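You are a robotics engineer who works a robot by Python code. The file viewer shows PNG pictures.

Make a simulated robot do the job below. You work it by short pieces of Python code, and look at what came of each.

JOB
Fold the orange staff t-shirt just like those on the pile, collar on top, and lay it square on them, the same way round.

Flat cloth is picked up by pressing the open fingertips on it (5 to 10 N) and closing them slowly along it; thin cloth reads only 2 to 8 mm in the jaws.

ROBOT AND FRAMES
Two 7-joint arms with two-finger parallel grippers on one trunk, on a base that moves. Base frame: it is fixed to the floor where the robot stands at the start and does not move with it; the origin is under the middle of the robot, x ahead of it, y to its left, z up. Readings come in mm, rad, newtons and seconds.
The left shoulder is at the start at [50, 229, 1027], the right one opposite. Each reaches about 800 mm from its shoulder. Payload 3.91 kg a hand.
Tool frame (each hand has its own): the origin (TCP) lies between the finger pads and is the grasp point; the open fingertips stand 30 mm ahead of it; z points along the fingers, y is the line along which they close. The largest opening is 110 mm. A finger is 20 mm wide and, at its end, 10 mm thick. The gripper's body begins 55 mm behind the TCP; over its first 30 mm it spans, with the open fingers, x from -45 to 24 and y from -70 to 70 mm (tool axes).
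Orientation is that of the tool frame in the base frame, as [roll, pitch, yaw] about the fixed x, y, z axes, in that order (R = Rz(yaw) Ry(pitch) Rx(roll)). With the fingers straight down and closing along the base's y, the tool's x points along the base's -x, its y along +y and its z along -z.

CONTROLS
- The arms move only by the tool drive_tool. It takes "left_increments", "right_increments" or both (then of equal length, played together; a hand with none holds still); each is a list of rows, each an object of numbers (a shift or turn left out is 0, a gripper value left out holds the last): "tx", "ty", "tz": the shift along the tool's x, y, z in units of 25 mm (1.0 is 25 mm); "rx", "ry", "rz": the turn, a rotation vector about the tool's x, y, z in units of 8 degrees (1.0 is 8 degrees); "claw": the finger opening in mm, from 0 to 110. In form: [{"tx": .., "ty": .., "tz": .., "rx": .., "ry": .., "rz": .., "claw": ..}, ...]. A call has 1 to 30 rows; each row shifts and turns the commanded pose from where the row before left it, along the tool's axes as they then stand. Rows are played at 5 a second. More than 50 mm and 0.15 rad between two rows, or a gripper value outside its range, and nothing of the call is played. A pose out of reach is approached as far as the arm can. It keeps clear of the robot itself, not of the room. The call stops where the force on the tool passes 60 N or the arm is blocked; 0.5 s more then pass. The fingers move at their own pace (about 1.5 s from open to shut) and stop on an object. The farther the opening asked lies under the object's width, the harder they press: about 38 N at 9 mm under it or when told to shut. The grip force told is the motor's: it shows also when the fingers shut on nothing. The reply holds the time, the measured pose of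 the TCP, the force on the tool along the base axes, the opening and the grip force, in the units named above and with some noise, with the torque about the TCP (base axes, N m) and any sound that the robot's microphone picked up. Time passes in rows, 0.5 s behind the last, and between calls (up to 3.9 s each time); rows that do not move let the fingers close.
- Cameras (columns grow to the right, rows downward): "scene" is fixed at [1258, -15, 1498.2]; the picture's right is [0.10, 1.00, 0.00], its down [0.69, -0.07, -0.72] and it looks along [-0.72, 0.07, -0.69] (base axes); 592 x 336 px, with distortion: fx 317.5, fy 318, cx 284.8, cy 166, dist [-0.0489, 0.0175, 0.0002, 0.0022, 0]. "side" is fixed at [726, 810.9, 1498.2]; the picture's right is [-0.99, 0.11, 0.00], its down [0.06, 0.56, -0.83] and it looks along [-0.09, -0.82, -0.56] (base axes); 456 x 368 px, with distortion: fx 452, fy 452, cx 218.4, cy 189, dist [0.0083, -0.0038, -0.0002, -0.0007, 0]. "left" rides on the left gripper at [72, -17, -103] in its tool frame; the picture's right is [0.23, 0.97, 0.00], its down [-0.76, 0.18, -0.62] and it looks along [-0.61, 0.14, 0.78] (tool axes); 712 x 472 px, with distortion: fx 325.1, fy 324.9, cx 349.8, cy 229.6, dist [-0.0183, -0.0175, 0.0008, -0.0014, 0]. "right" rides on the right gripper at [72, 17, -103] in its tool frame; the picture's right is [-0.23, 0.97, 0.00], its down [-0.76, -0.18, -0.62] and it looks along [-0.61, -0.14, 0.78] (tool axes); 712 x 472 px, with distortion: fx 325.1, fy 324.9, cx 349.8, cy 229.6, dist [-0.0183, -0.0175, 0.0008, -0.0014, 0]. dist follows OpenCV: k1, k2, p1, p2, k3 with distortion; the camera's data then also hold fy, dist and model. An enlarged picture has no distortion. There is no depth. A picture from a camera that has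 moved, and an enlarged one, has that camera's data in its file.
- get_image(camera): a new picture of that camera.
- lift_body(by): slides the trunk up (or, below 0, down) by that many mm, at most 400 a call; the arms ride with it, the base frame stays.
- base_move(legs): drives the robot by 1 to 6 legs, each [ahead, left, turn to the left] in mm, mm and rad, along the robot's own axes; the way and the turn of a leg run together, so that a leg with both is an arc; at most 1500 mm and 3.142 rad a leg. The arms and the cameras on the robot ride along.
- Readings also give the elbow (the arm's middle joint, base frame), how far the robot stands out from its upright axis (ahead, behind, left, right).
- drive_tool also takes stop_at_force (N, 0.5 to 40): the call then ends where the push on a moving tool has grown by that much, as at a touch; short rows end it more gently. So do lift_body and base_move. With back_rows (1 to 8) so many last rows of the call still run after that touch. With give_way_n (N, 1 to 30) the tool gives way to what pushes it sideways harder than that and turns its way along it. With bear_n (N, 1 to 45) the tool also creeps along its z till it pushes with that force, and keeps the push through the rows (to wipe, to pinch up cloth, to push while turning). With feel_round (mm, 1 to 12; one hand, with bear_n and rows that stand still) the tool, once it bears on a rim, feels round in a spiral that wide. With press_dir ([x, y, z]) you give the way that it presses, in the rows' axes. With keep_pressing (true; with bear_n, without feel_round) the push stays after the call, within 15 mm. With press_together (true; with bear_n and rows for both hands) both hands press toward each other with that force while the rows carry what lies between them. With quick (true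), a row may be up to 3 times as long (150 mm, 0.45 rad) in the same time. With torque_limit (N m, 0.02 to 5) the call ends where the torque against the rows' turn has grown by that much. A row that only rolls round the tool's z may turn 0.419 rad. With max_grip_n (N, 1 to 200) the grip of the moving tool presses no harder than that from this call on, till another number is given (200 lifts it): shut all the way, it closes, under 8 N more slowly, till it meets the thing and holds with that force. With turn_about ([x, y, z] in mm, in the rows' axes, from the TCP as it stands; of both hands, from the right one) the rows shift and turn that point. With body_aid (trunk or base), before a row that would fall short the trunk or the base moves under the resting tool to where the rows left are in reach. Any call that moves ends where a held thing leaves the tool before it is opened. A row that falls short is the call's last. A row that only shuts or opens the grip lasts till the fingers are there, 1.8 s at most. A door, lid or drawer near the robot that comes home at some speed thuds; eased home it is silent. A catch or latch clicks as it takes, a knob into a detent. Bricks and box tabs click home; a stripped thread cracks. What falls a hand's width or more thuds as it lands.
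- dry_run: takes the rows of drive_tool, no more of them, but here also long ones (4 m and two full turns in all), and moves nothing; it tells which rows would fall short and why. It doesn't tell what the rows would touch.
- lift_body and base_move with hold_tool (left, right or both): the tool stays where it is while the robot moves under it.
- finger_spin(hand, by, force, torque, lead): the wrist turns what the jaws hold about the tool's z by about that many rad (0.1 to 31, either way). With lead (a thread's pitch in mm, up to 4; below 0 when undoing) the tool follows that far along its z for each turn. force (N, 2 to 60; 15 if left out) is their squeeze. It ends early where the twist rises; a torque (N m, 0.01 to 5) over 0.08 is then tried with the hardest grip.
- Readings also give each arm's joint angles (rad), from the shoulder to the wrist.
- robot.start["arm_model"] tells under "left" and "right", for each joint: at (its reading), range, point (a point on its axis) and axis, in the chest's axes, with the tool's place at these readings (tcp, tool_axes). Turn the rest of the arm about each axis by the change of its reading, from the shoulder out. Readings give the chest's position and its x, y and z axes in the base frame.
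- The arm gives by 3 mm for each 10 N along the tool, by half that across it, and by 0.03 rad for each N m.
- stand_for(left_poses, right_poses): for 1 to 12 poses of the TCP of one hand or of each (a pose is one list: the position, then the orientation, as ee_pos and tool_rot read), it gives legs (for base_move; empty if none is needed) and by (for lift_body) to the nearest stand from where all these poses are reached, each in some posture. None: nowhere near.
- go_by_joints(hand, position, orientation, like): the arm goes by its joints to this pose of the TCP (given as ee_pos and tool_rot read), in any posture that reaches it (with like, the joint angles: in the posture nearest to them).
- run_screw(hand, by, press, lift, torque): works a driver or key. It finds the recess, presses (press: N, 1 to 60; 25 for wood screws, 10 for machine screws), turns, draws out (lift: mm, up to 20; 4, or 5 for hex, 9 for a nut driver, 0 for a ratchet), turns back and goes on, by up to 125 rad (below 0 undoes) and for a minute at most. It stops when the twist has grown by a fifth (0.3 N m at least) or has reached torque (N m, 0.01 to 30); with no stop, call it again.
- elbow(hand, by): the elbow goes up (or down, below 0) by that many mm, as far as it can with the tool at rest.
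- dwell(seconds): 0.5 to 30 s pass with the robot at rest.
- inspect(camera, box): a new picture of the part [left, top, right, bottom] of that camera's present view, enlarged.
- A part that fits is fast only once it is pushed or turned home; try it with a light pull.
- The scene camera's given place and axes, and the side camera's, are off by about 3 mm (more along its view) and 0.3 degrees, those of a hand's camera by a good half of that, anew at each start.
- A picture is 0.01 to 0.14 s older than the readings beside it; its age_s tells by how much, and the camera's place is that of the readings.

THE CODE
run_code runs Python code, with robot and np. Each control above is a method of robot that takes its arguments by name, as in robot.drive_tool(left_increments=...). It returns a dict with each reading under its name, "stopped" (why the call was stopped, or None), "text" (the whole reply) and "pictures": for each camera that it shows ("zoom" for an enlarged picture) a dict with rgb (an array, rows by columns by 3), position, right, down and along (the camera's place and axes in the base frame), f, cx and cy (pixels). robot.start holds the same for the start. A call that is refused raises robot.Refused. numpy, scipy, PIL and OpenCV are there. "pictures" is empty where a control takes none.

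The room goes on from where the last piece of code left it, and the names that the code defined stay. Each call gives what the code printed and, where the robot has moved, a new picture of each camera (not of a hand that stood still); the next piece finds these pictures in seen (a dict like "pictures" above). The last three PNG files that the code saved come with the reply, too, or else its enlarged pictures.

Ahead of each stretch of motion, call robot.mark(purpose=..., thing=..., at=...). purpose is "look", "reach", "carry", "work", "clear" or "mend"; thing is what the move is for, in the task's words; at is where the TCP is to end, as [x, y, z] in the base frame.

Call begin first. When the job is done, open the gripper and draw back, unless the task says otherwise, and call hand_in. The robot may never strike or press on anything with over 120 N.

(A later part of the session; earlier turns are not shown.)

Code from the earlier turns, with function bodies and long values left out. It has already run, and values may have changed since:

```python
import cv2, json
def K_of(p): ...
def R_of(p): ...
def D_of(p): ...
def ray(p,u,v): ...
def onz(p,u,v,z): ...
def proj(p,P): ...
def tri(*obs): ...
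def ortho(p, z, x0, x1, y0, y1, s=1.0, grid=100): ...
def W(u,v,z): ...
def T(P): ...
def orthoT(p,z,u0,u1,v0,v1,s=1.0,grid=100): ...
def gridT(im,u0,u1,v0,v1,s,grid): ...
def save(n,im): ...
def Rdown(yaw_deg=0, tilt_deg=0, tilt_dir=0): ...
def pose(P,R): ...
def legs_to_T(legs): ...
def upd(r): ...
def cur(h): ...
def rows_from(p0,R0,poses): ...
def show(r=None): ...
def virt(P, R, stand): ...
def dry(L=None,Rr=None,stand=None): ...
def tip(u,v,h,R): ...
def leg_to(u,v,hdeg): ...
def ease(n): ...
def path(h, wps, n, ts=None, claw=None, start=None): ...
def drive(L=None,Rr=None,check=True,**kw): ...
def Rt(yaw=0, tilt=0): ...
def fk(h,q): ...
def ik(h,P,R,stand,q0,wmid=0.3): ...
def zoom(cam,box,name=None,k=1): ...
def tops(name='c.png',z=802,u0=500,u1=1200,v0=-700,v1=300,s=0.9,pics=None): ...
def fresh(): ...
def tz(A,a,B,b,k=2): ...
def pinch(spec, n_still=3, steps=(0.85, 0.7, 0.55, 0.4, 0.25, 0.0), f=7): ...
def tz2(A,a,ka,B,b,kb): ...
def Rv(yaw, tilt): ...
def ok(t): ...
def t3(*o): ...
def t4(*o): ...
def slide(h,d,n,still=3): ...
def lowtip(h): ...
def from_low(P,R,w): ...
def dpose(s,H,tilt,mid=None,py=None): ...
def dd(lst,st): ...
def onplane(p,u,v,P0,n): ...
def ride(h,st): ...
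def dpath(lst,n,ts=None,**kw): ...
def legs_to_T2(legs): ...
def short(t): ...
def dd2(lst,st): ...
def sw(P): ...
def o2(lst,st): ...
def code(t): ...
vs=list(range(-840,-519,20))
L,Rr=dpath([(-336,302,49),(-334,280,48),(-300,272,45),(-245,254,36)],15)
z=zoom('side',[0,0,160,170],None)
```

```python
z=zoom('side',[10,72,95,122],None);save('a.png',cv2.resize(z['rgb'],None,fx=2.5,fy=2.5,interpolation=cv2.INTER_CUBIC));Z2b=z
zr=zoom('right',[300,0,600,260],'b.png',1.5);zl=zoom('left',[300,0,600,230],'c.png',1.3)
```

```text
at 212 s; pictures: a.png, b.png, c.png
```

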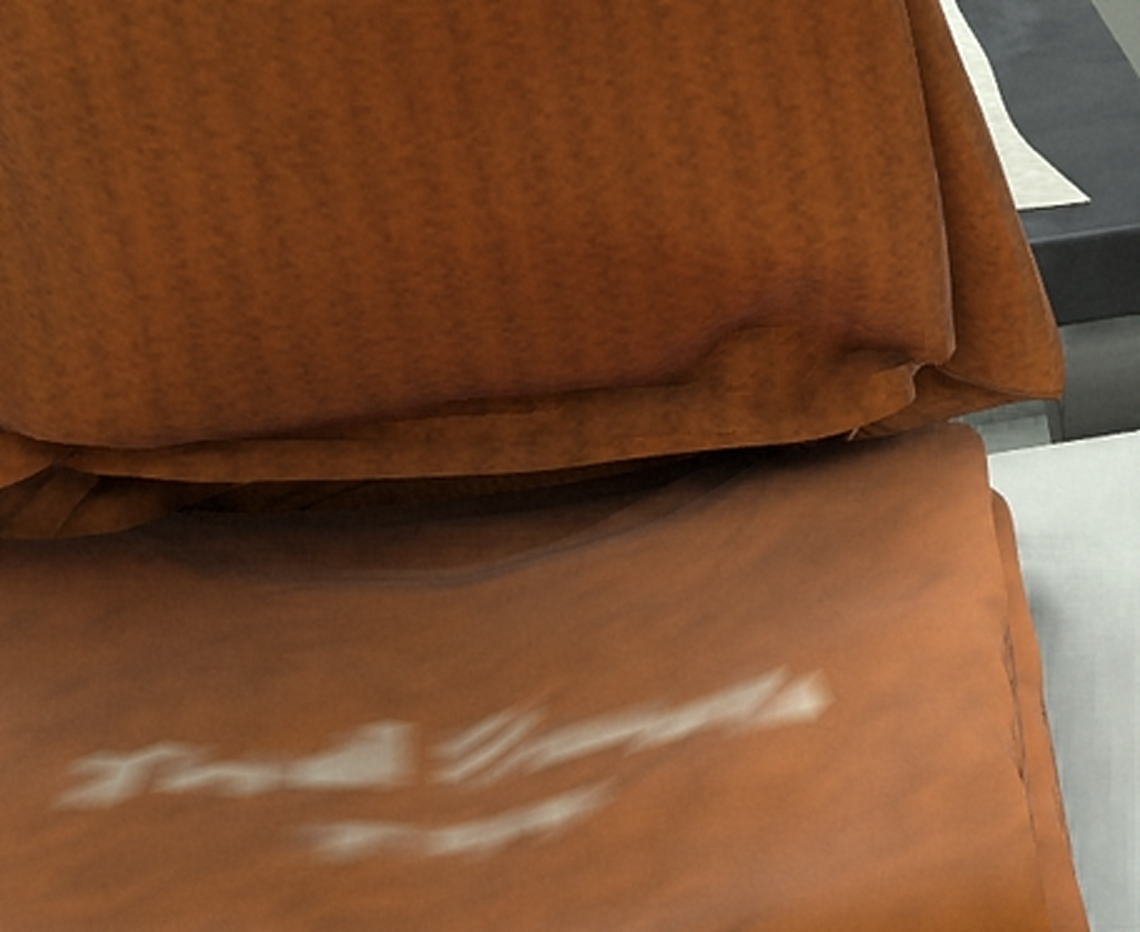

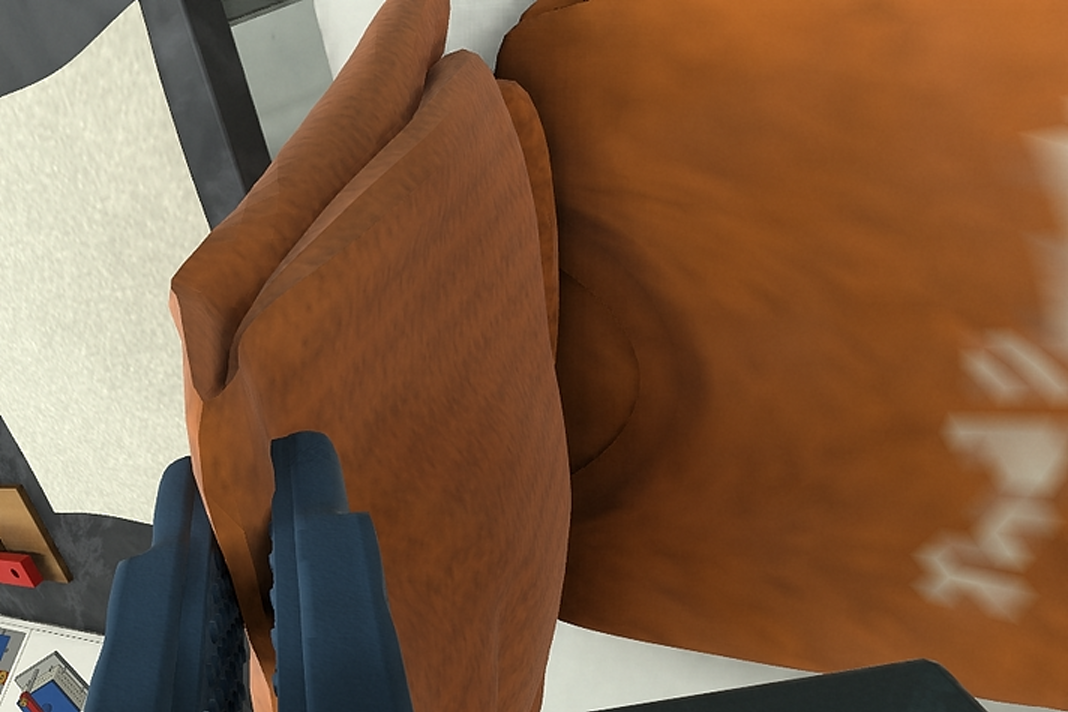

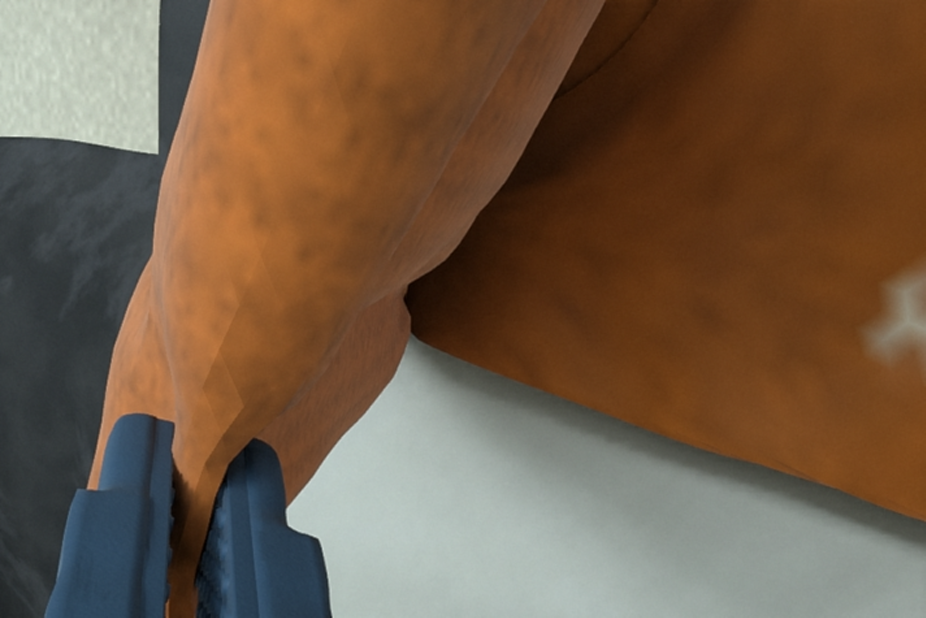

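```python
for a,b in [((912,400),(505,80)),((912,372),(498,80)),((950,355),(465,52)),((1062,398),(445,5)),((985,435),(510,30))]:
    P,e=t4((Z2b,a[0],a[1],2.5),(zr,b[0],b[1],1.5));print(a,b,P,e,sw(P))
for px in [(912,400),(700,450),(400,478),(150,478),(400,425),(750,330)]:
    for zz in (860,875,890):
        P=T(onz(Z2b,px[0]/2.5,px[1]/2.5,zz));print(px,zz,P.round(),sw(P))
z=zoom('side',[40,82,90,108],None);save('a.png',cv2.resize(np.clip(z['rgb'].astype(float)*1.7,0,255).astype(np.uint8),None,fx=2.8,fy=2.8,interpolation=cv2.INTER_CUBIC))
z=zoom('side',[0,86,50,112],None);save('b.png',cv2.resize(np.clip(z['rgb'].astype(float)*1.7,0,255).astype(np.uint8),None,fx=2.8,fy=2.8,interpolation=cv2.INTER_CUBIC))
zr2=zoom('right',[390,0,510,120],'c.png',2)
```

```text
(912, 400) (505, 80) [  775.  -1098.4   857.6] [0.0, 0.0] (np.float64(-306.3), np.float64(-119.6))
(912, 372) (498, 80) [  773.6 -1097.2   865.9] [0.2, 0.2] (np.float64(-305.2), np.float64(-121.1))
(950, 355) (465, 52) [  761.6 -1108.2   864.9] [0.3, 0.3] (np.float64(-317.6), np.float64(-131.7))
(1062, 398) (445, 5) [  739.  -1121.9   843.6] [6.6, 6.6] (np.float64(-334.0), np.float64(-152.4))
(985, 435) (510, 30) [  759.2 -1098.9   844.7] [1.8, 1.8] (np.float64(-308.7), np.float64(-135.2))
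(912, 400) 860 [  776. -1092.   860.] (np.float64(-300.0), np.float64(-119.7))
(912, 400) 875 [  779. -1053.   875.] (np.float64(-260.9), np.float64(-120.8))
(912, 400) 890 [  783. -1014.   890.] (np.float64(-221.8), np.float64(-121.9))
(700, 450) 860 [  834. -1079.   860.] (np.float64(-279.9), np.float64(-63.7))
(700, 450) 875 [  836. -1040.   875.] (np.float64(-241.3), np.float64(-66.1))
(700, 450) 890 [  838. -1002.   890.] (np.float64(-202.7), np.float64(-68.5))
(400, 478) 860 [  910. -1091.   860.] (np.float64(-282.6), np.float64(13.2))
(400, 478) 875 [  910. -1052.   875.] (np.float64(-244.0), np.float64(8.9))
(400, 478) 890 [  911. -1013.   890.] (np.float64(-205.3), np.float64(4.7))
(150, 478) 860 [  971. -1118.   860.] (np.float64(-301.5), np.float64(77.0))
(150, 478) 875 [  970. -1078.   875.] (np.float64(-262.4), np.float64(71.3))
(150, 478) 890 [  969. -1039.   890.] (np.float64(-223.3), np.float64(65.6))
(400, 425) 860 [  906. -1129.   860.] (np.float64(-321.1), np.float64(14.2))
(400, 425) 875 [  907. -1090.   875.] (np.float64(-281.5), np.float64(10.0))
(400, 425) 890 [  907. -1050.   890.] (np.float64(-242.0), np.float64(5.7))
(750, 330) 860 [  809. -1163.   860.] (np.float64(-365.8), np.float64(-78.0))
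(750, 330) 875 [  812. -1122.   875.] (np.float64(-325.2), np.float64(-80.1))
(750, 330) 890 [  815. -1081.   890.] (np.float64(-284.6), np.float64(-82.2))
at 212 s; pictures: a.png, b.png, c.png
```

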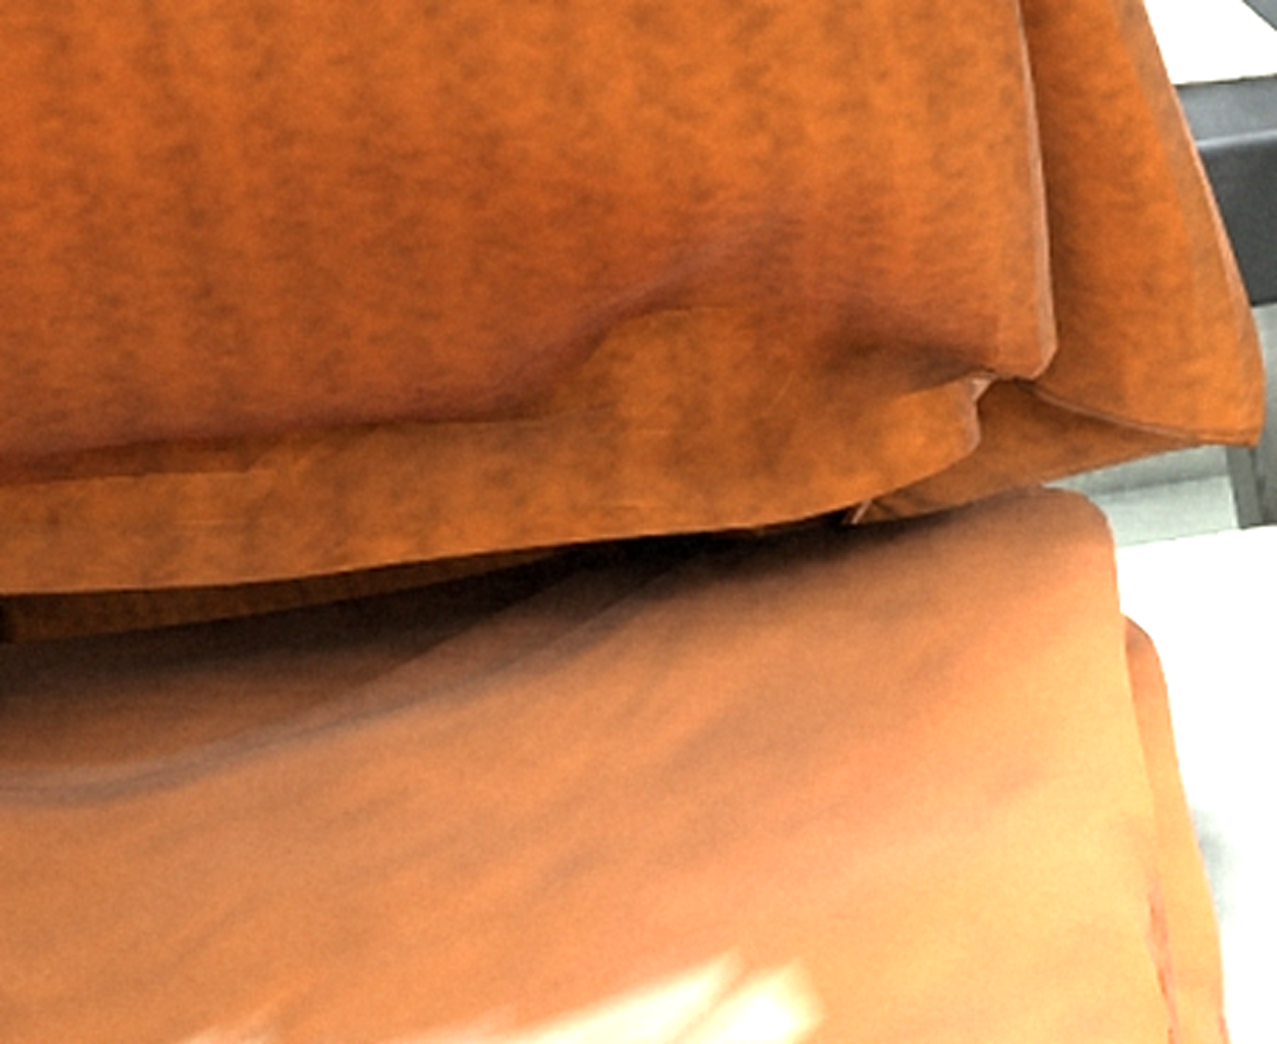

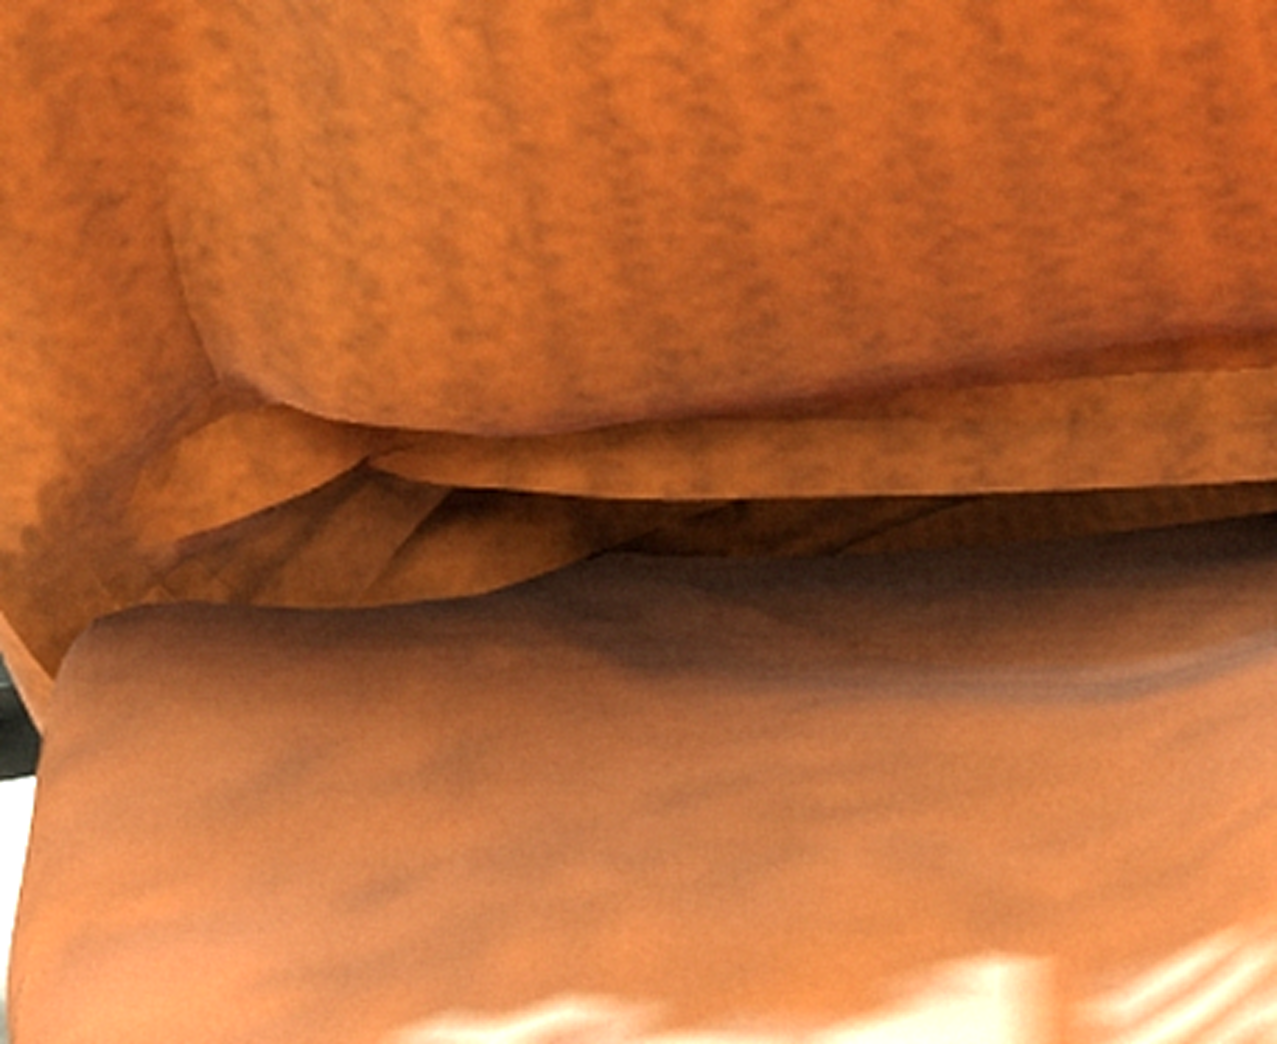

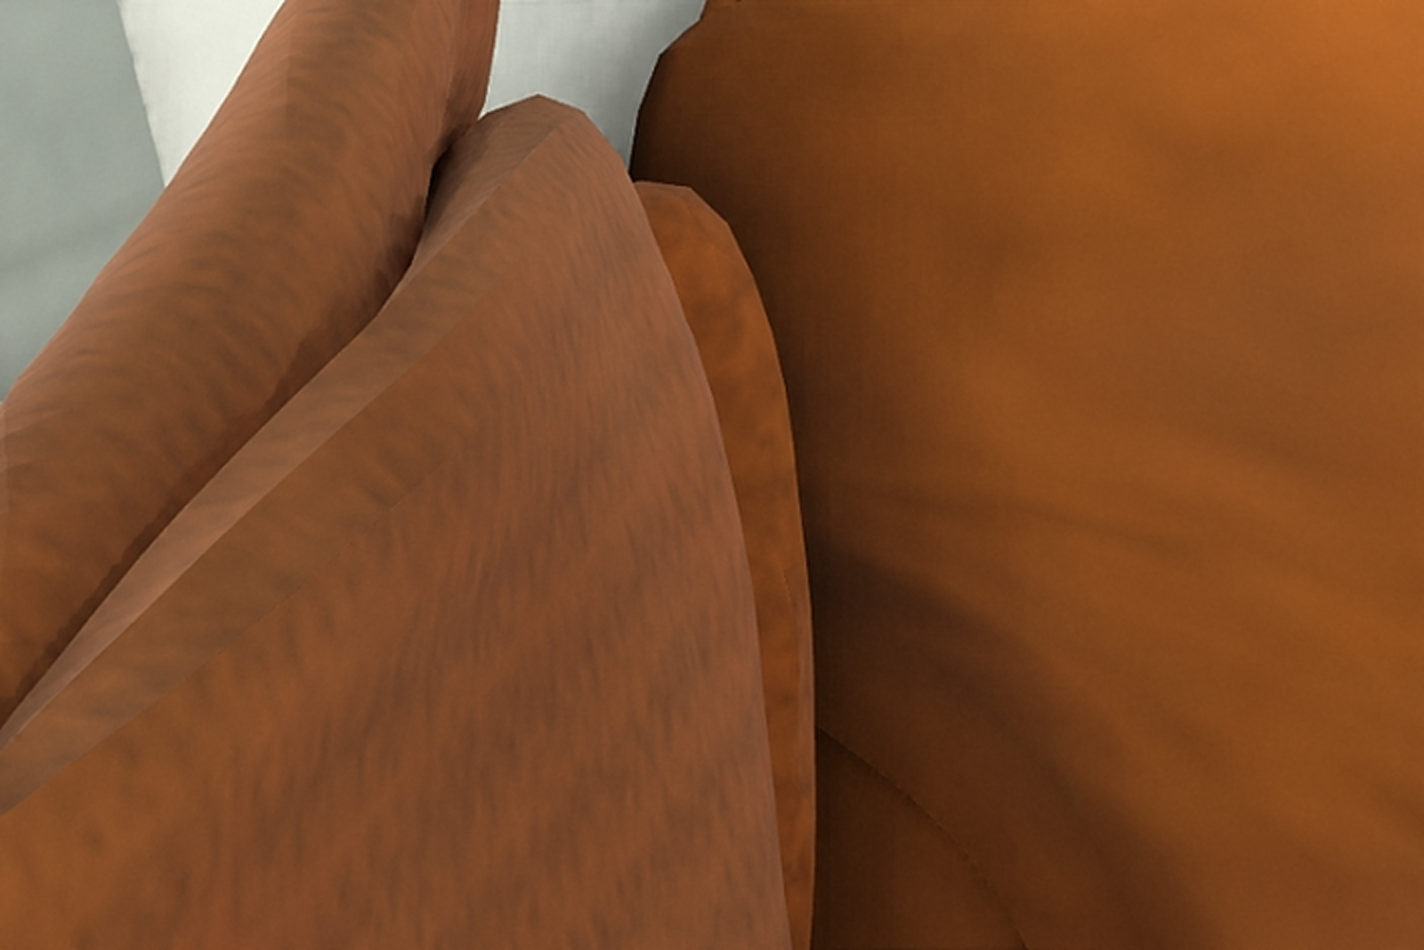

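```python
L,Rr=dpath([(-190,260,26)],7)
r=drive(L,Rr)
z=zoom('side',[0,40,110,135],None)
save('a.png',cv2.resize(np.clip(z['rgb'].astype(float)*1.3,0,255).astype(np.uint8),None,fx=2.5,fy=2.5,interpolation=cv2.INTER_CUBIC))
Z3=z
```

```text
stopped: None t 213.5
left T [1012.9 -999.2 1145. ] tip [ 1011.  -1012.3  1118.1] z [-0.06 -0.44 -0.9 ] y [ 0.12  0.89 -0.44] F [-0.2 -0.1 -0.5] w 7.3 g 19.5 q [1.87, 0.3, -1.56, 0.79, 2.06, -1.55, 0.7] elb [ 809. -724. 1233.]
right T [ 806.9 -969.9 1144.9] tip [ 805. -983. 1118.] z [-0.06 -0.44 -0.9 ] y [ 0.12  0.89 -0.44] F [-0.3 -0.5 -1.3] w 7.3 g 23.9 q [2.38, -0.31, -2.05, 1.12, -0.8, 1.79, -2.17] elb [  612. -1103.  1348.]
base [ 400.  -918.4] -16.5 chest z 1144.4 [650.0, 300.0, 360.0, 300.0]
at 214 s; pictures: scene, right, left, side, a.png
```

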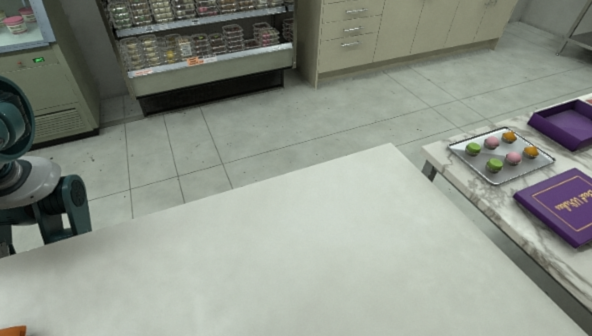

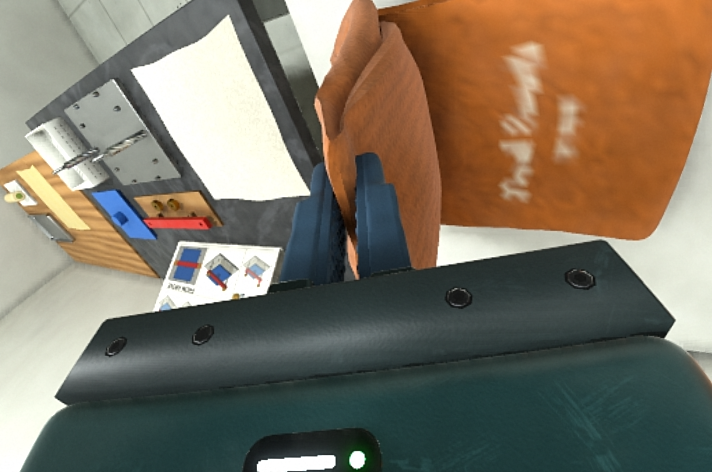

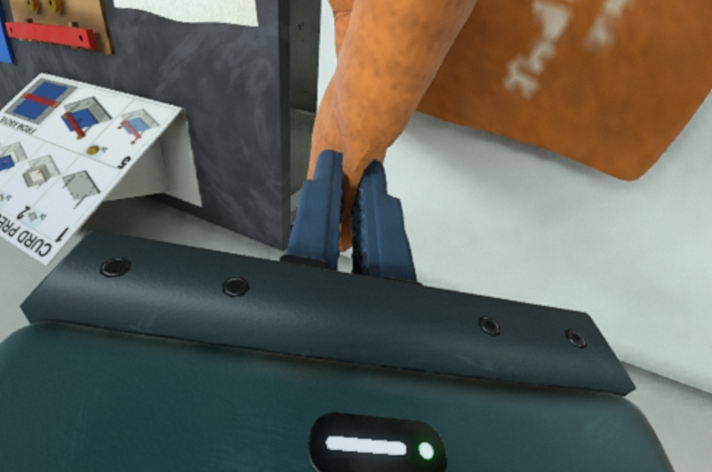

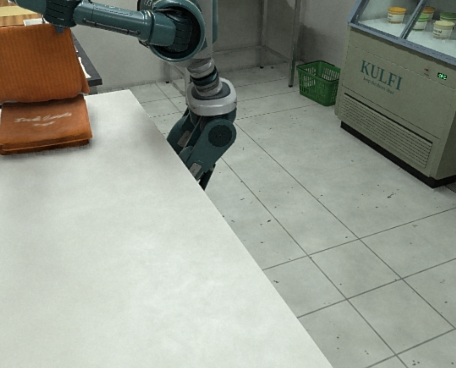

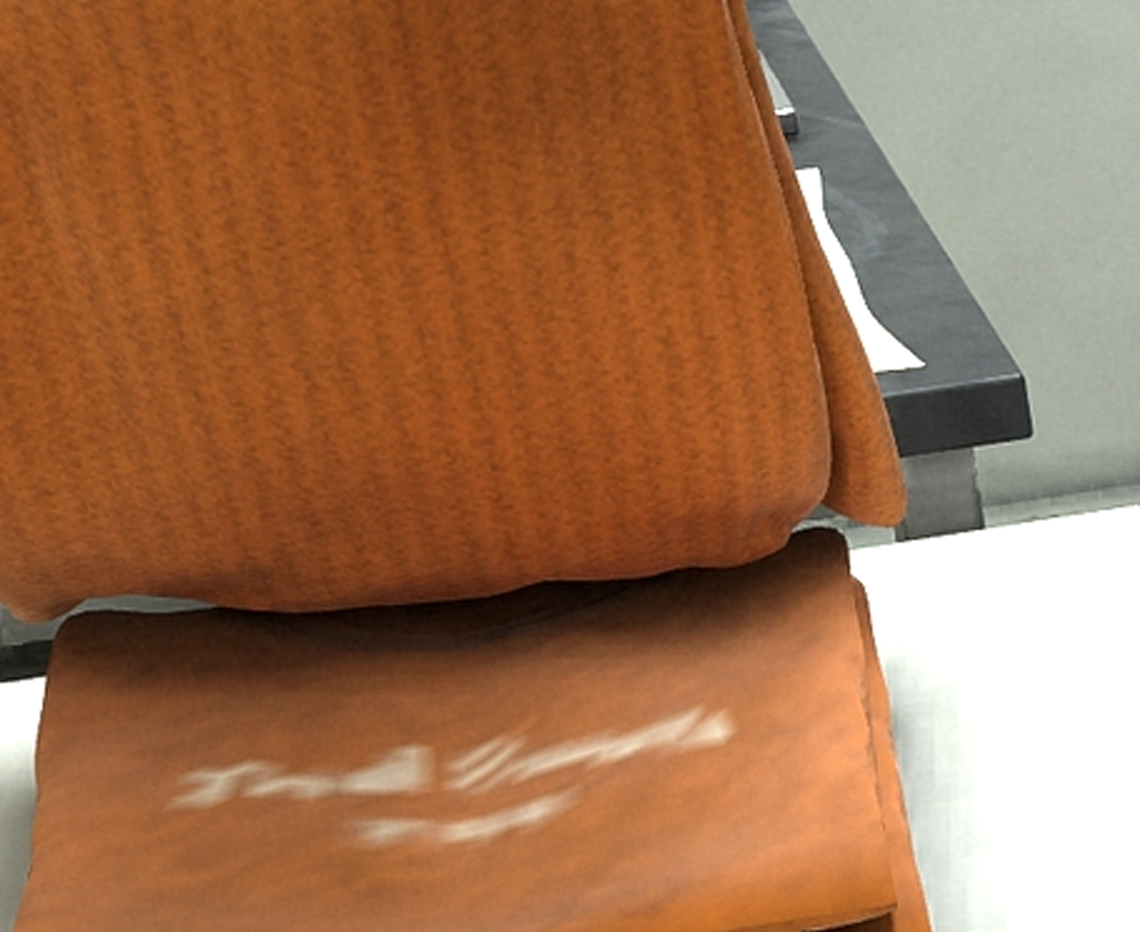

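```python
zr=zoom('right',[290,0,470,130],'a.png',1.6);zl=zoom('left',[280,0,460,130],'b.png',1.6)
z=zoom('side',[0,86,100,112],None);save('c.png',cv2.resize(np.clip(z['rgb'].astype(float)*1.7,0,255).astype(np.uint8),None,fx=3,fy=3,interpolation=cv2.INTER_CUBIC));Z3b=z
```

```text
at 214 s; pictures: a.png, b.png, c.png
```

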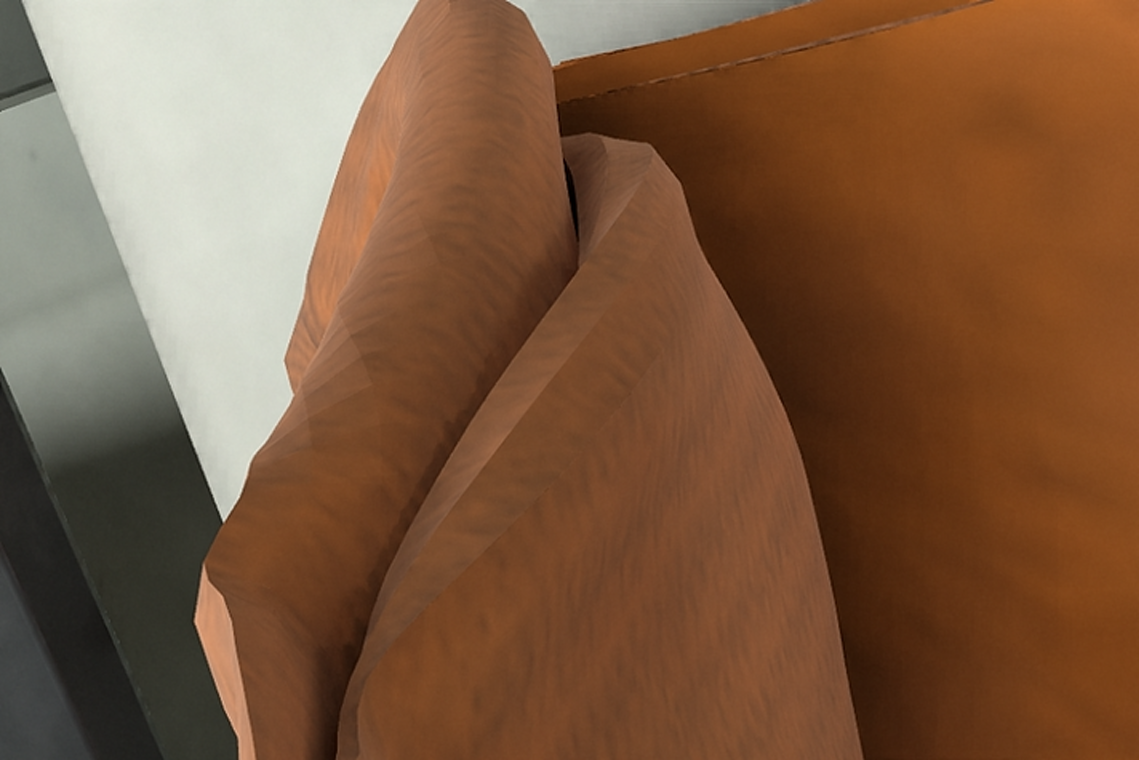

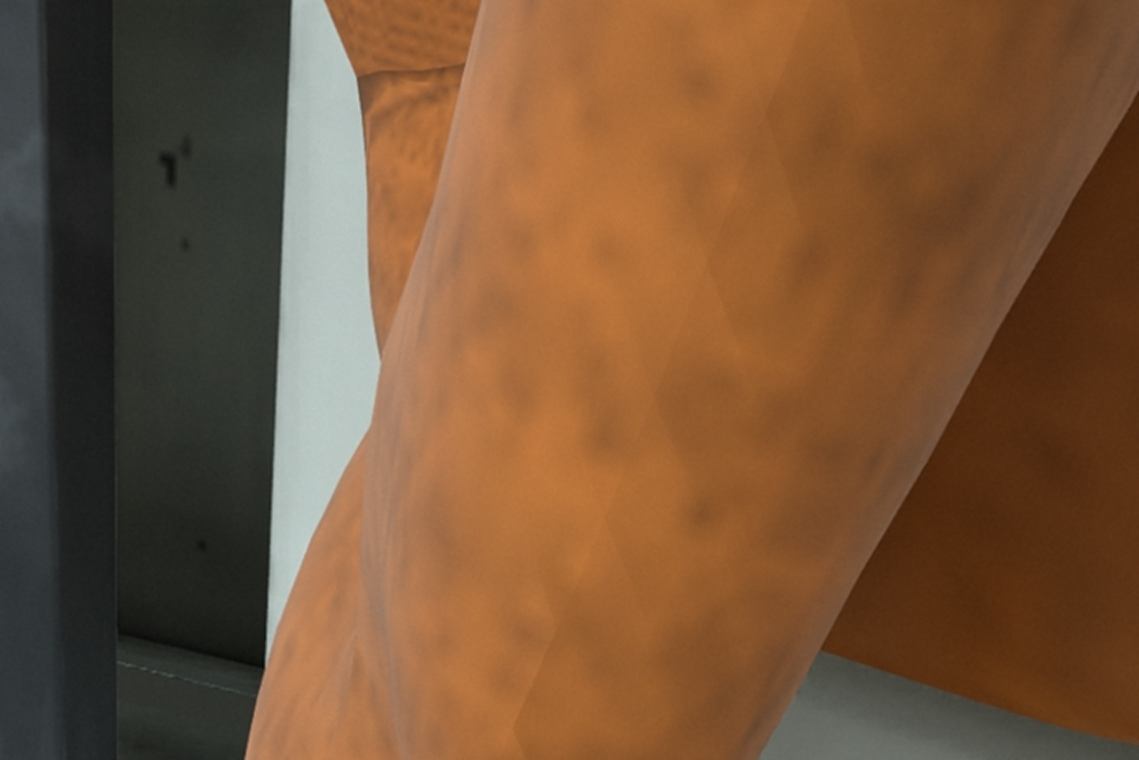

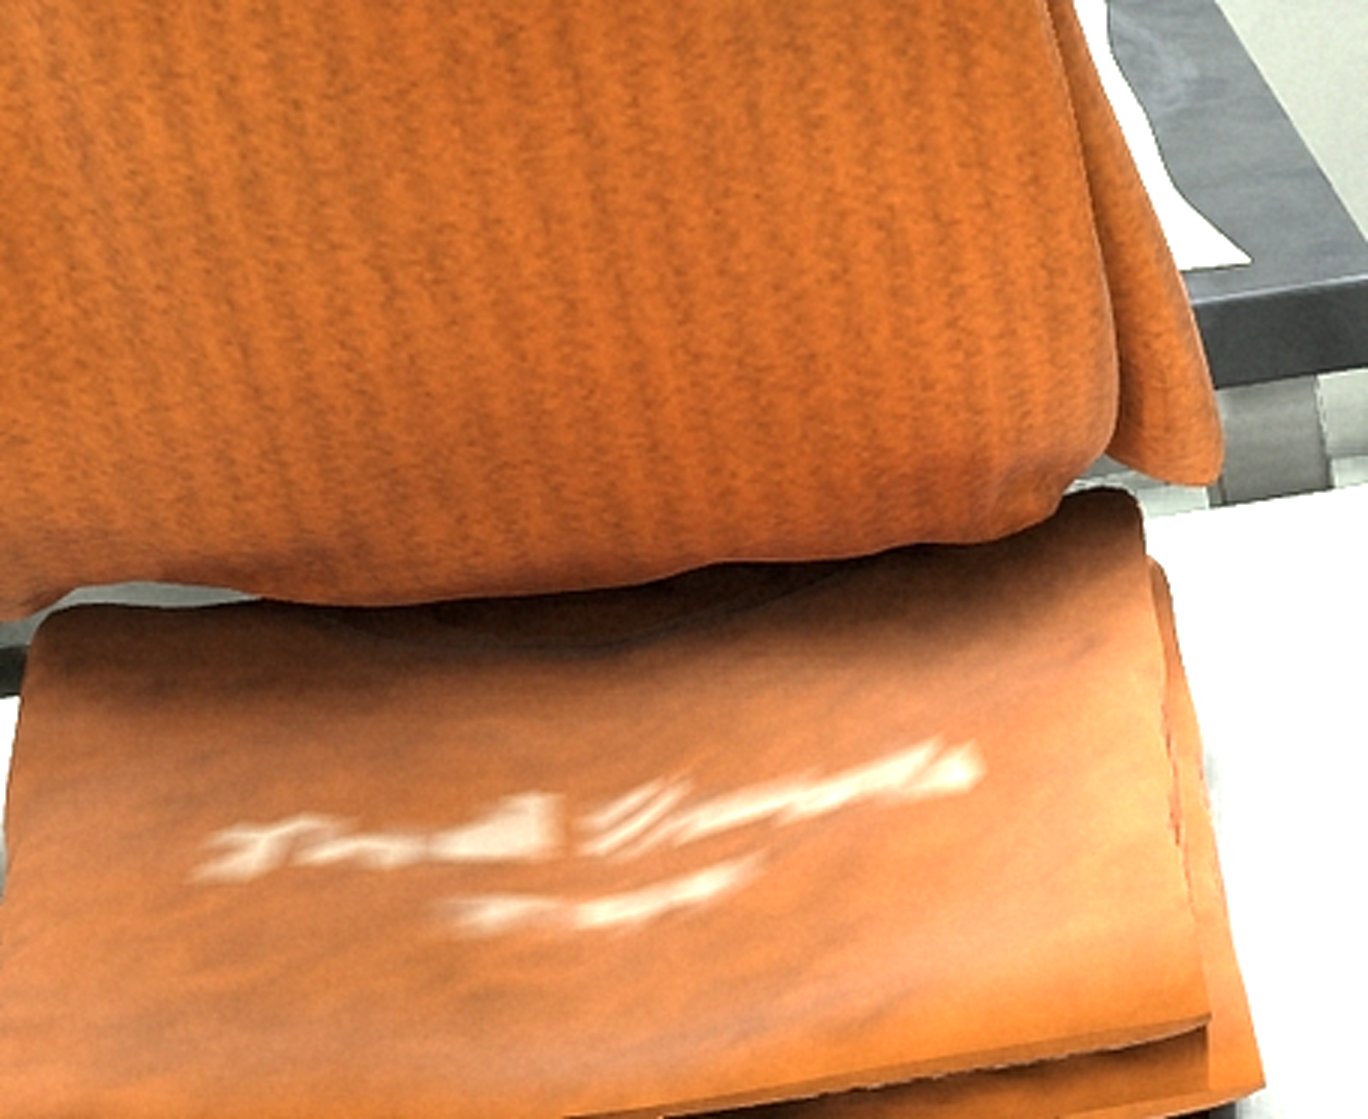

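```python
for a,b in [((1218,478),(470,0)),((1218,478),(520,12)),((1105,450),(650,145)),((1055,520),(680,185))]:
    P,e=t4((Z3b,a[0],a[1],3),(zr,b[0],b[1],1.6));print(a,b,P,e,sw(P))
for p,px in [(zr,(285,362)),(zr,(380,65)),(zr,(420,0)),(zl,(325,0)),(zl,(358,78)),(zl,(368,270)),(zl,(380,360))]:
    for zz in (860,880):
        P=T(onz(p,px[0]/1.6,px[1]/1.6,zz));print(px,zz,P.round(),sw(P))
```

```text
(1218, 478) (470, 0) [  740.4 -1074.6   857. ] [0.8, 0.8] (np.float64(-286.8), np.float64(-156.8))
(1218, 478) (520, 12) [  743.4 -1063.5   861.6] [2.6, 2.6] (np.float64(-275.5), np.float64(-155.2))
(1105, 450) (650, 145) [  771.  -1037.5   883.5] [0.0, 0.0] (np.float64(-246.3), np.float64(-131.0))
(1055, 520) (680, 185) [  783.1 -1042.    864.4] [3.0, 3.0] (np.float64(-249.3), np.float64(-118.4))
(285, 362) 860 [  787. -1136.   860.] (np.float64(-342.5), np.float64(-103.0))
(285, 362) 880 [  785. -1124.   880.] (np.float64(-330.1), np.float64(-106.9))
(380, 65) 860 [  745. -1094.   860.] (np.float64(-306.0), np.float64(-150.0))
(380, 65) 880 [  745. -1084.   880.] (np.float64(-295.6), np.float64(-151.4))
(420, 0) 860 [  738. -1083.   860.] (np.float64(-295.3), np.float64(-158.1))
(420, 0) 880 [  738. -1073.   880.] (np.float64(-285.5), np.float64(-159.0))
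(325, 0) 860 [  942. -1171.   860.] (np.float64(-357.7), np.float64(54.6))
(325, 0) 880 [  942. -1160.   880.] (np.float64(-346.8), np.float64(53.4))
(358, 78) 860 [  953. -1162.   860.] (np.float64(-348.1), np.float64(65.2))
(358, 78) 880 [  953. -1152.   880.] (np.float64(-337.6), np.float64(63.5))
(368, 270) 860 [  986. -1157.   860.] (np.float64(-339.1), np.float64(96.6))
(368, 270) 880 [  984. -1147.   880.] (np.float64(-329.1), np.float64(93.3))
(380, 360) 860 [ 1002. -1153.   860.] (np.float64(-332.9), np.float64(111.9))
(380, 360) 880 [  999. -1143.   880.] (np.float64(-323.2), np.float64(107.8))
at 214 s; pictures: none, as the robot has not moved
```

```python
vs=list(range(-860,-759,10))
print('v',vs)
for (u,hd) in [(400,-16.5),(400,-19)]:
    for e in [(-190,260,26),(-165,210,20),(-155,200,18),(-145,190,15),(-75,115,28),(-60,100,24),(-50,88,22)]:
        print((u,hd),str(e).ljust(15),'|'.join(code(dd2([e],(u,v,hd,0))) for v in vs))
for e in [(-165,210,20),(-155,200,18),(-145,190,15),(-160,205,22)]:print(e,o2([e],None))
```

```text
v [-860, -850, -840, -830, -820, -810, -800, -790, -780, -770, -760]
(400, -16.5) (-190, 260, 26)  . | . | . | L | L | L | L | L | L | L | L 
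(400, -16.5) (-165, 210, 20)  . | . | . | . | . | . | L | L | L | L | L 
(400, -16.5) (-155, 200, 18)  . | . | . | . | . | . | L | L | L | L | L 
(400, -16.5) (-145, 190, 15)  . | . | . | . | . | . | L | L | L | L | L 
(400, -16.5) (-75, 115, 28)    R| . | . | . | . | . | . | . | . | . | . 
(400, -16.5) (-60, 100, 24)    R| . | . | . | . | . | . | . | . | . | . 
(400, -16.5) (-50, 88, 22)     R| . | . | . | . | . | . | . | . | . | . 
(400, -19) (-190, 260, 26)  . | . | . | . | . | L | L | L | L | L | L 
(400, -19) (-165, 210, 20)  . | . | . | . | . | . | . | . | L | L | L 
(400, -19) (-155, 200, 18)  . | . | . | . | . | . | . | . | L | L | L 
(400, -19) (-145, 190, 15)  . | . | . | . | . | . | . | . | L | L | L 
(400, -19) (-75, 115, 28)    R|  R| . | . | . | . | . | . | . | . | . 
(400, -19) (-60, 100, 24)    R|  R| . | . | . | . | . | . | . | . | . 
(400, -19) (-50, 88, 22)     R|  R|  R| . | . | . | . | . | . | . | . 
(-165, 210, 20) OK
(-155, 200, 18) OK
(-145, 190, 15) OK
(-160, 205, 22) OK
at 214 s; pictures: scene, side
```

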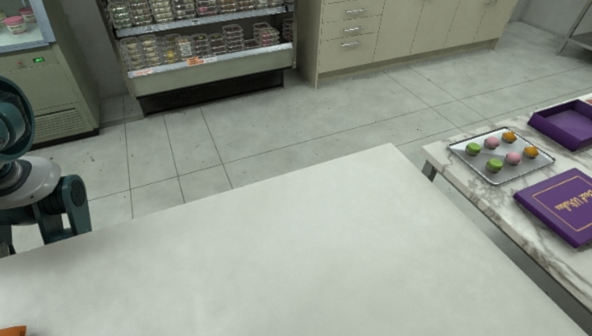

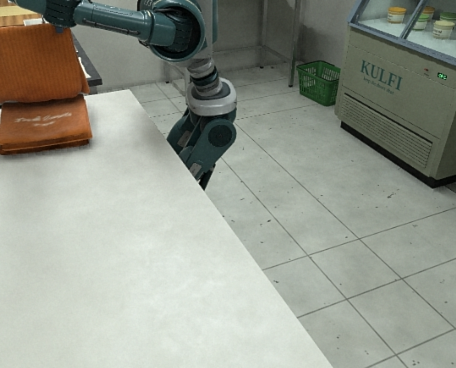

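```python
L,Rr=dpath([(-153,203,20)],6)
r=drive(L,Rr)
if r is not None:
    r=robot.base_move(legs=[leg_to(400,-820,-16.5)],hold_tool='both');show(r)
    print(r['text'][:300])
z=zoom('side',[0,30,130,160],None)
save('a.png',cv2.resize(np.clip(z['rgb'].astype(float)*1.3,0,255).astype(np.uint8),None,fx=2.2,fy=2.2,interpolation=cv2.INTER_CUBIC))
```

```text
stopped: None t 215.7
left T [1016.1 -965.6 1089.4] tip [1014.7 -975.8 1061.2] z [-0.05 -0.34 -0.94] y [ 0.13  0.93 -0.34] F [-0.2 -0.4  0. ] w 7.3 g 19.4 q [1.83, 0.4, -1.65, 0.95, 2.02, -1.5, 0.71] elb [ 813. -694. 1217.]
right T [ 810.9 -936.1 1089.7] tip [ 809.6 -946.2 1061.5] z [-0.04 -0.34 -0.94] y [ 0.13  0.93 -0.34] F [-0.6 -0.2 -0.7] w 7.3 g 24.2 q [2.26, -0.33, -2.0, 1.15, -0.85, 1.65, -2.05] elb [  633. -1102.  1320.]
base [ 400.  -918.4] -16.5 chest z 1143.4 [650.0, 300.0, 390.0, 300.0]
stopped: None t 218.4
left T [1015.8 -964.  1088.7] tip [1014.3 -974.2 1060.5] z [-0.05 -0.34 -0.94] y [ 0.13  0.93 -0.34] F [-0.1  0.3 -0.3] w 7.3 g 19.6 q [1.79, 0.02, -1.61, 0.48, 1.99, -1.54, 0.64] elb [ 796. -713. 1211.]
right T [ 810.5 -935.9 1089.4] tip [ 809.2 -946.  1061.2] z [-0.04 -0.34 -0.94] y [ 0.13  0.93 -0.34] F [-0.3 -0.  -0.7] w 7.3 g 23.9 q [2.29, -0.05, -2.07, 1.42, -0.92, 1.57, -2.1] elb [  620. -1087.  1340.]
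base [ 401.4 -822.1] -16.0 chest z 1144.6 [680.0, 300.0, 300.0, 300.0]
time_s: 218.4
left_ee_pos: [1253.3, -624.9, 1088.7]
left_tool_rot: [-2.791, -0.004, -2.981]
left_contact_force: [-0.2, 0.3, -0.3]
left_moment: [-0.07, -0.02, 0.02]
left_width: 7.3
left_grip_force: 19.6
left_joint angles: [1.791, 0.016, -1.607, 0.478, 1.986, -1.545, 0.641]
left_elbow: [969.8, -449.0,
at 219 s; pictures: scene, right, left, side, a.png
```

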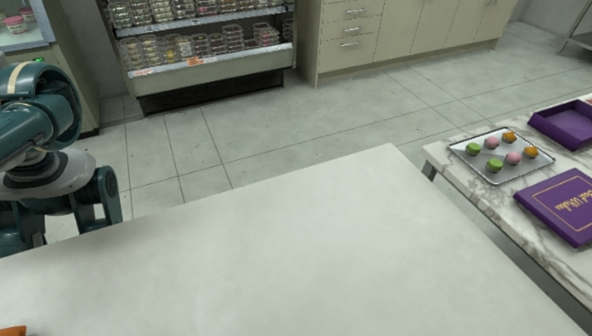

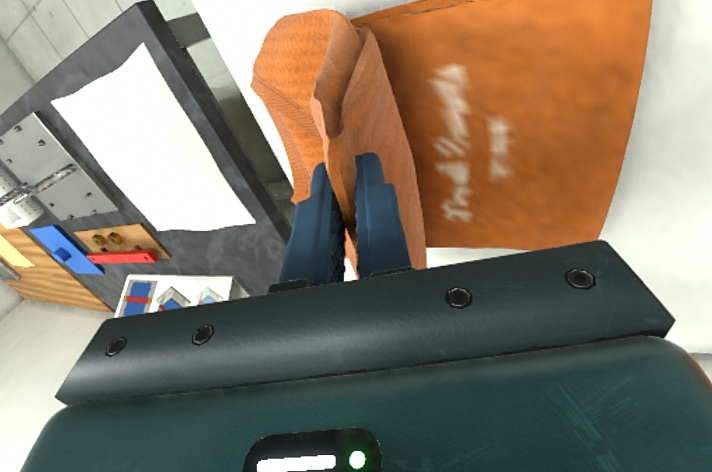

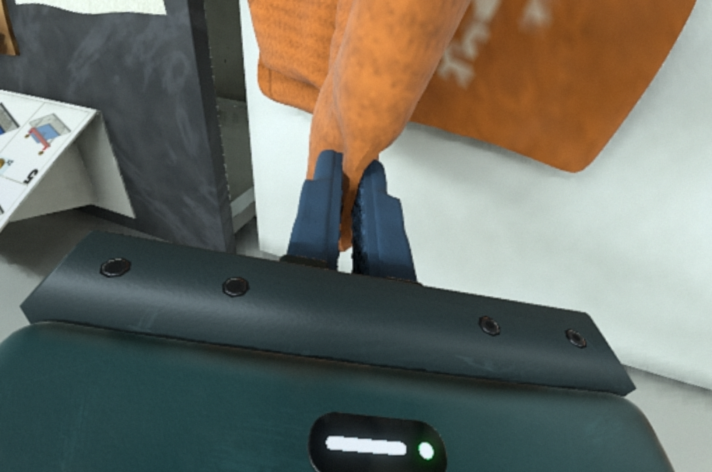

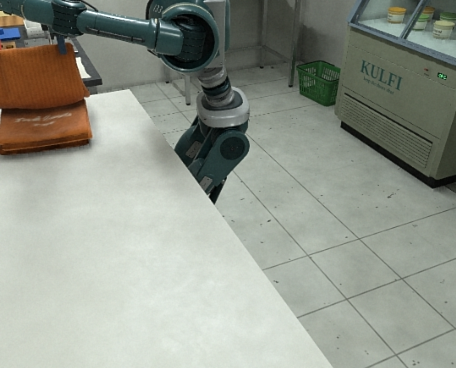

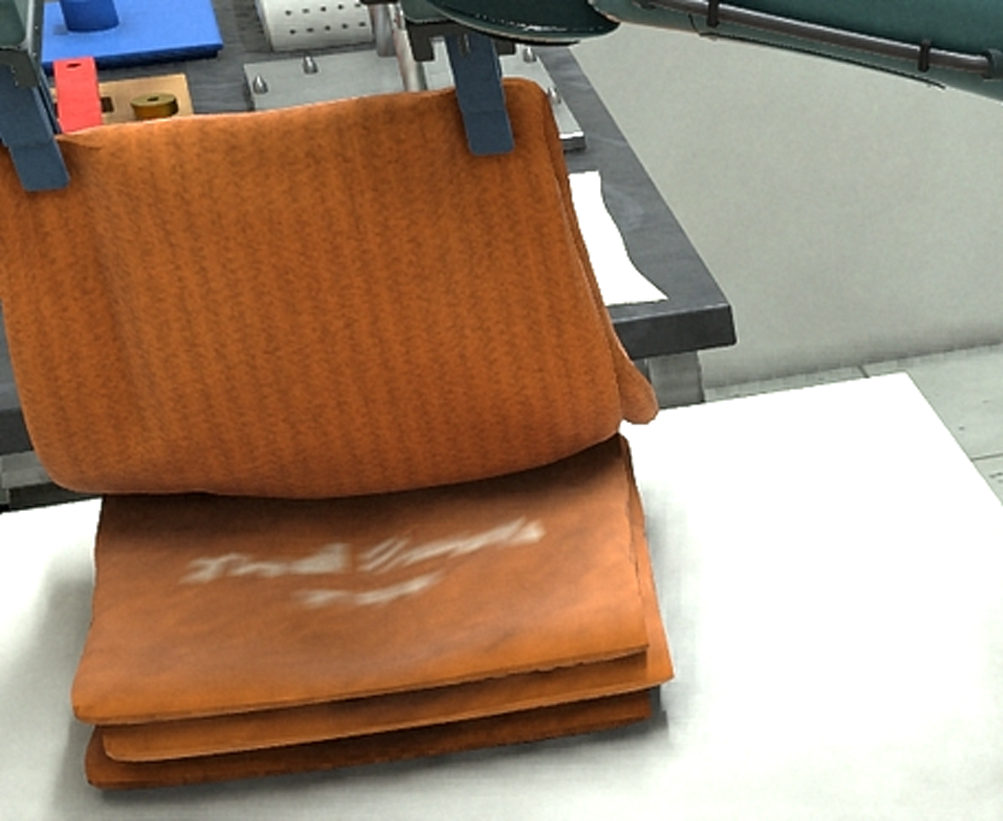

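```python
S=dict(seen)
for p,px in [('right',(252,82)),('right',(283,18)),('right',(330,10)),('right',(292,200)),('left',(260,92)),('left',(310,113)),('left',(250,5))]:
    for zz in (865,880):
        P=T(onz(S[p],px[0],px[1],zz));print(p,px,zz,P.round(),sw(P))
for e in [(-70,120,30),(-60,105,30),(-50,95,28),(-45,90,25),(-40,80,24),(-55,100,34)]:print(e,o2([(-110,160,25),e],None))
vs=list(range(-730,-649,10))
print('v',vs)
for (u,hd) in [(401,-16),(408,-13)]:
    for e in [(-60,105,30),(-50,95,28),(-45,90,25),(0,20,50),(0,25,54)]:
        print((u,hd),str(e).ljust(15),'|'.join(code(dd2([e],(u,v,hd,0))) for v in vs))
```

```text
right (252, 82) 865 [  780. -1132.   865.] (np.float64(-339.1), np.float64(-110.2))
right (252, 82) 880 [  779. -1120.   880.] (np.float64(-327.2), np.float64(-113.3))
right (283, 18) 865 [  739. -1063.   865.] (np.float64(-275.8), np.float64(-159.8))
right (283, 18) 880 [  739. -1054.   880.] (np.float64(-266.9), np.float64(-160.5))
right (330, 10) 865 [  749. -1016.   865.] (np.float64(-227.2), np.float64(-155.9))
right (330, 10) 880 [  748. -1009.   880.] (np.float64(-220.6), np.float64(-156.9))
right (292, 200) 865 [  938. -1166.   865.] (np.float64(-353.7), np.float64(51.0))
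right (292, 200) 880 [  929. -1152.   880.] (np.float64(-341.1), np.float64(40.2))
left (260, 92) 865 [ 1042. -1147.   865.] (np.float64(-322.4), np.float64(151.4))
left (260, 92) 880 [ 1038. -1138.   880.] (np.float64(-313.3), np.float64(145.9))
left (310, 113) 865 [ 1053. -1086.   865.] (np.float64(-260.4), np.float64(155.3))
left (310, 113) 880 [ 1048. -1080.   880.] (np.float64(-254.2), np.float64(149.6))
left (250, 5) 865 [  961. -1154.   865.] (np.float64(-338.8), np.float64(72.1))
left (250, 5) 880 [  961. -1144.   880.] (np.float64(-328.9), np.float64(70.3))
(-70, 120, 30) OK
(-60, 105, 30) OK
(-50, 95, 28) OK
(-45, 90, 25) OK
(-40, 80, 24) OK
(-55, 100, 34) right row 2  joint 2, 6 at its end (1 is 
v [-730, -720, -710, -700, -690, -680, -670, -660, -650]
(401, -16) (-60, 105, 30)   . | . | . | . | . | . | L | L | L 
(401, -16) (-50, 95, 28)    . | . | . | . | . | . | L | L | L 
(401, -16) (-45, 90, 25)    . | . | . | . | . | . | L | L | L 
(401, -16) (0, 20, 50)       R|  R|  R|  R|  R| . | . | . | . 
(401, -16) (0, 25, 54)       R|  R|  R|  R|  R|  R|  R| . | . 
(408, -13) (-60, 105, 30)   . | . | . | . | . | L | L | L | L 
(408, -13) (-50, 95, 28)    . | . | . | . | . | L | L | L | L 
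(408, -13) (-45, 90, 25)    . | . | . | . | L | L | L | L | L 
(408, -13) (0, 20, 50)       R|  R| . | . | . | . | . | . | . 
(408, -13) (0, 25, 54)       R|  R|  R|  R| . | . | . | . | .
at 219 s; pictures: scene, side
```

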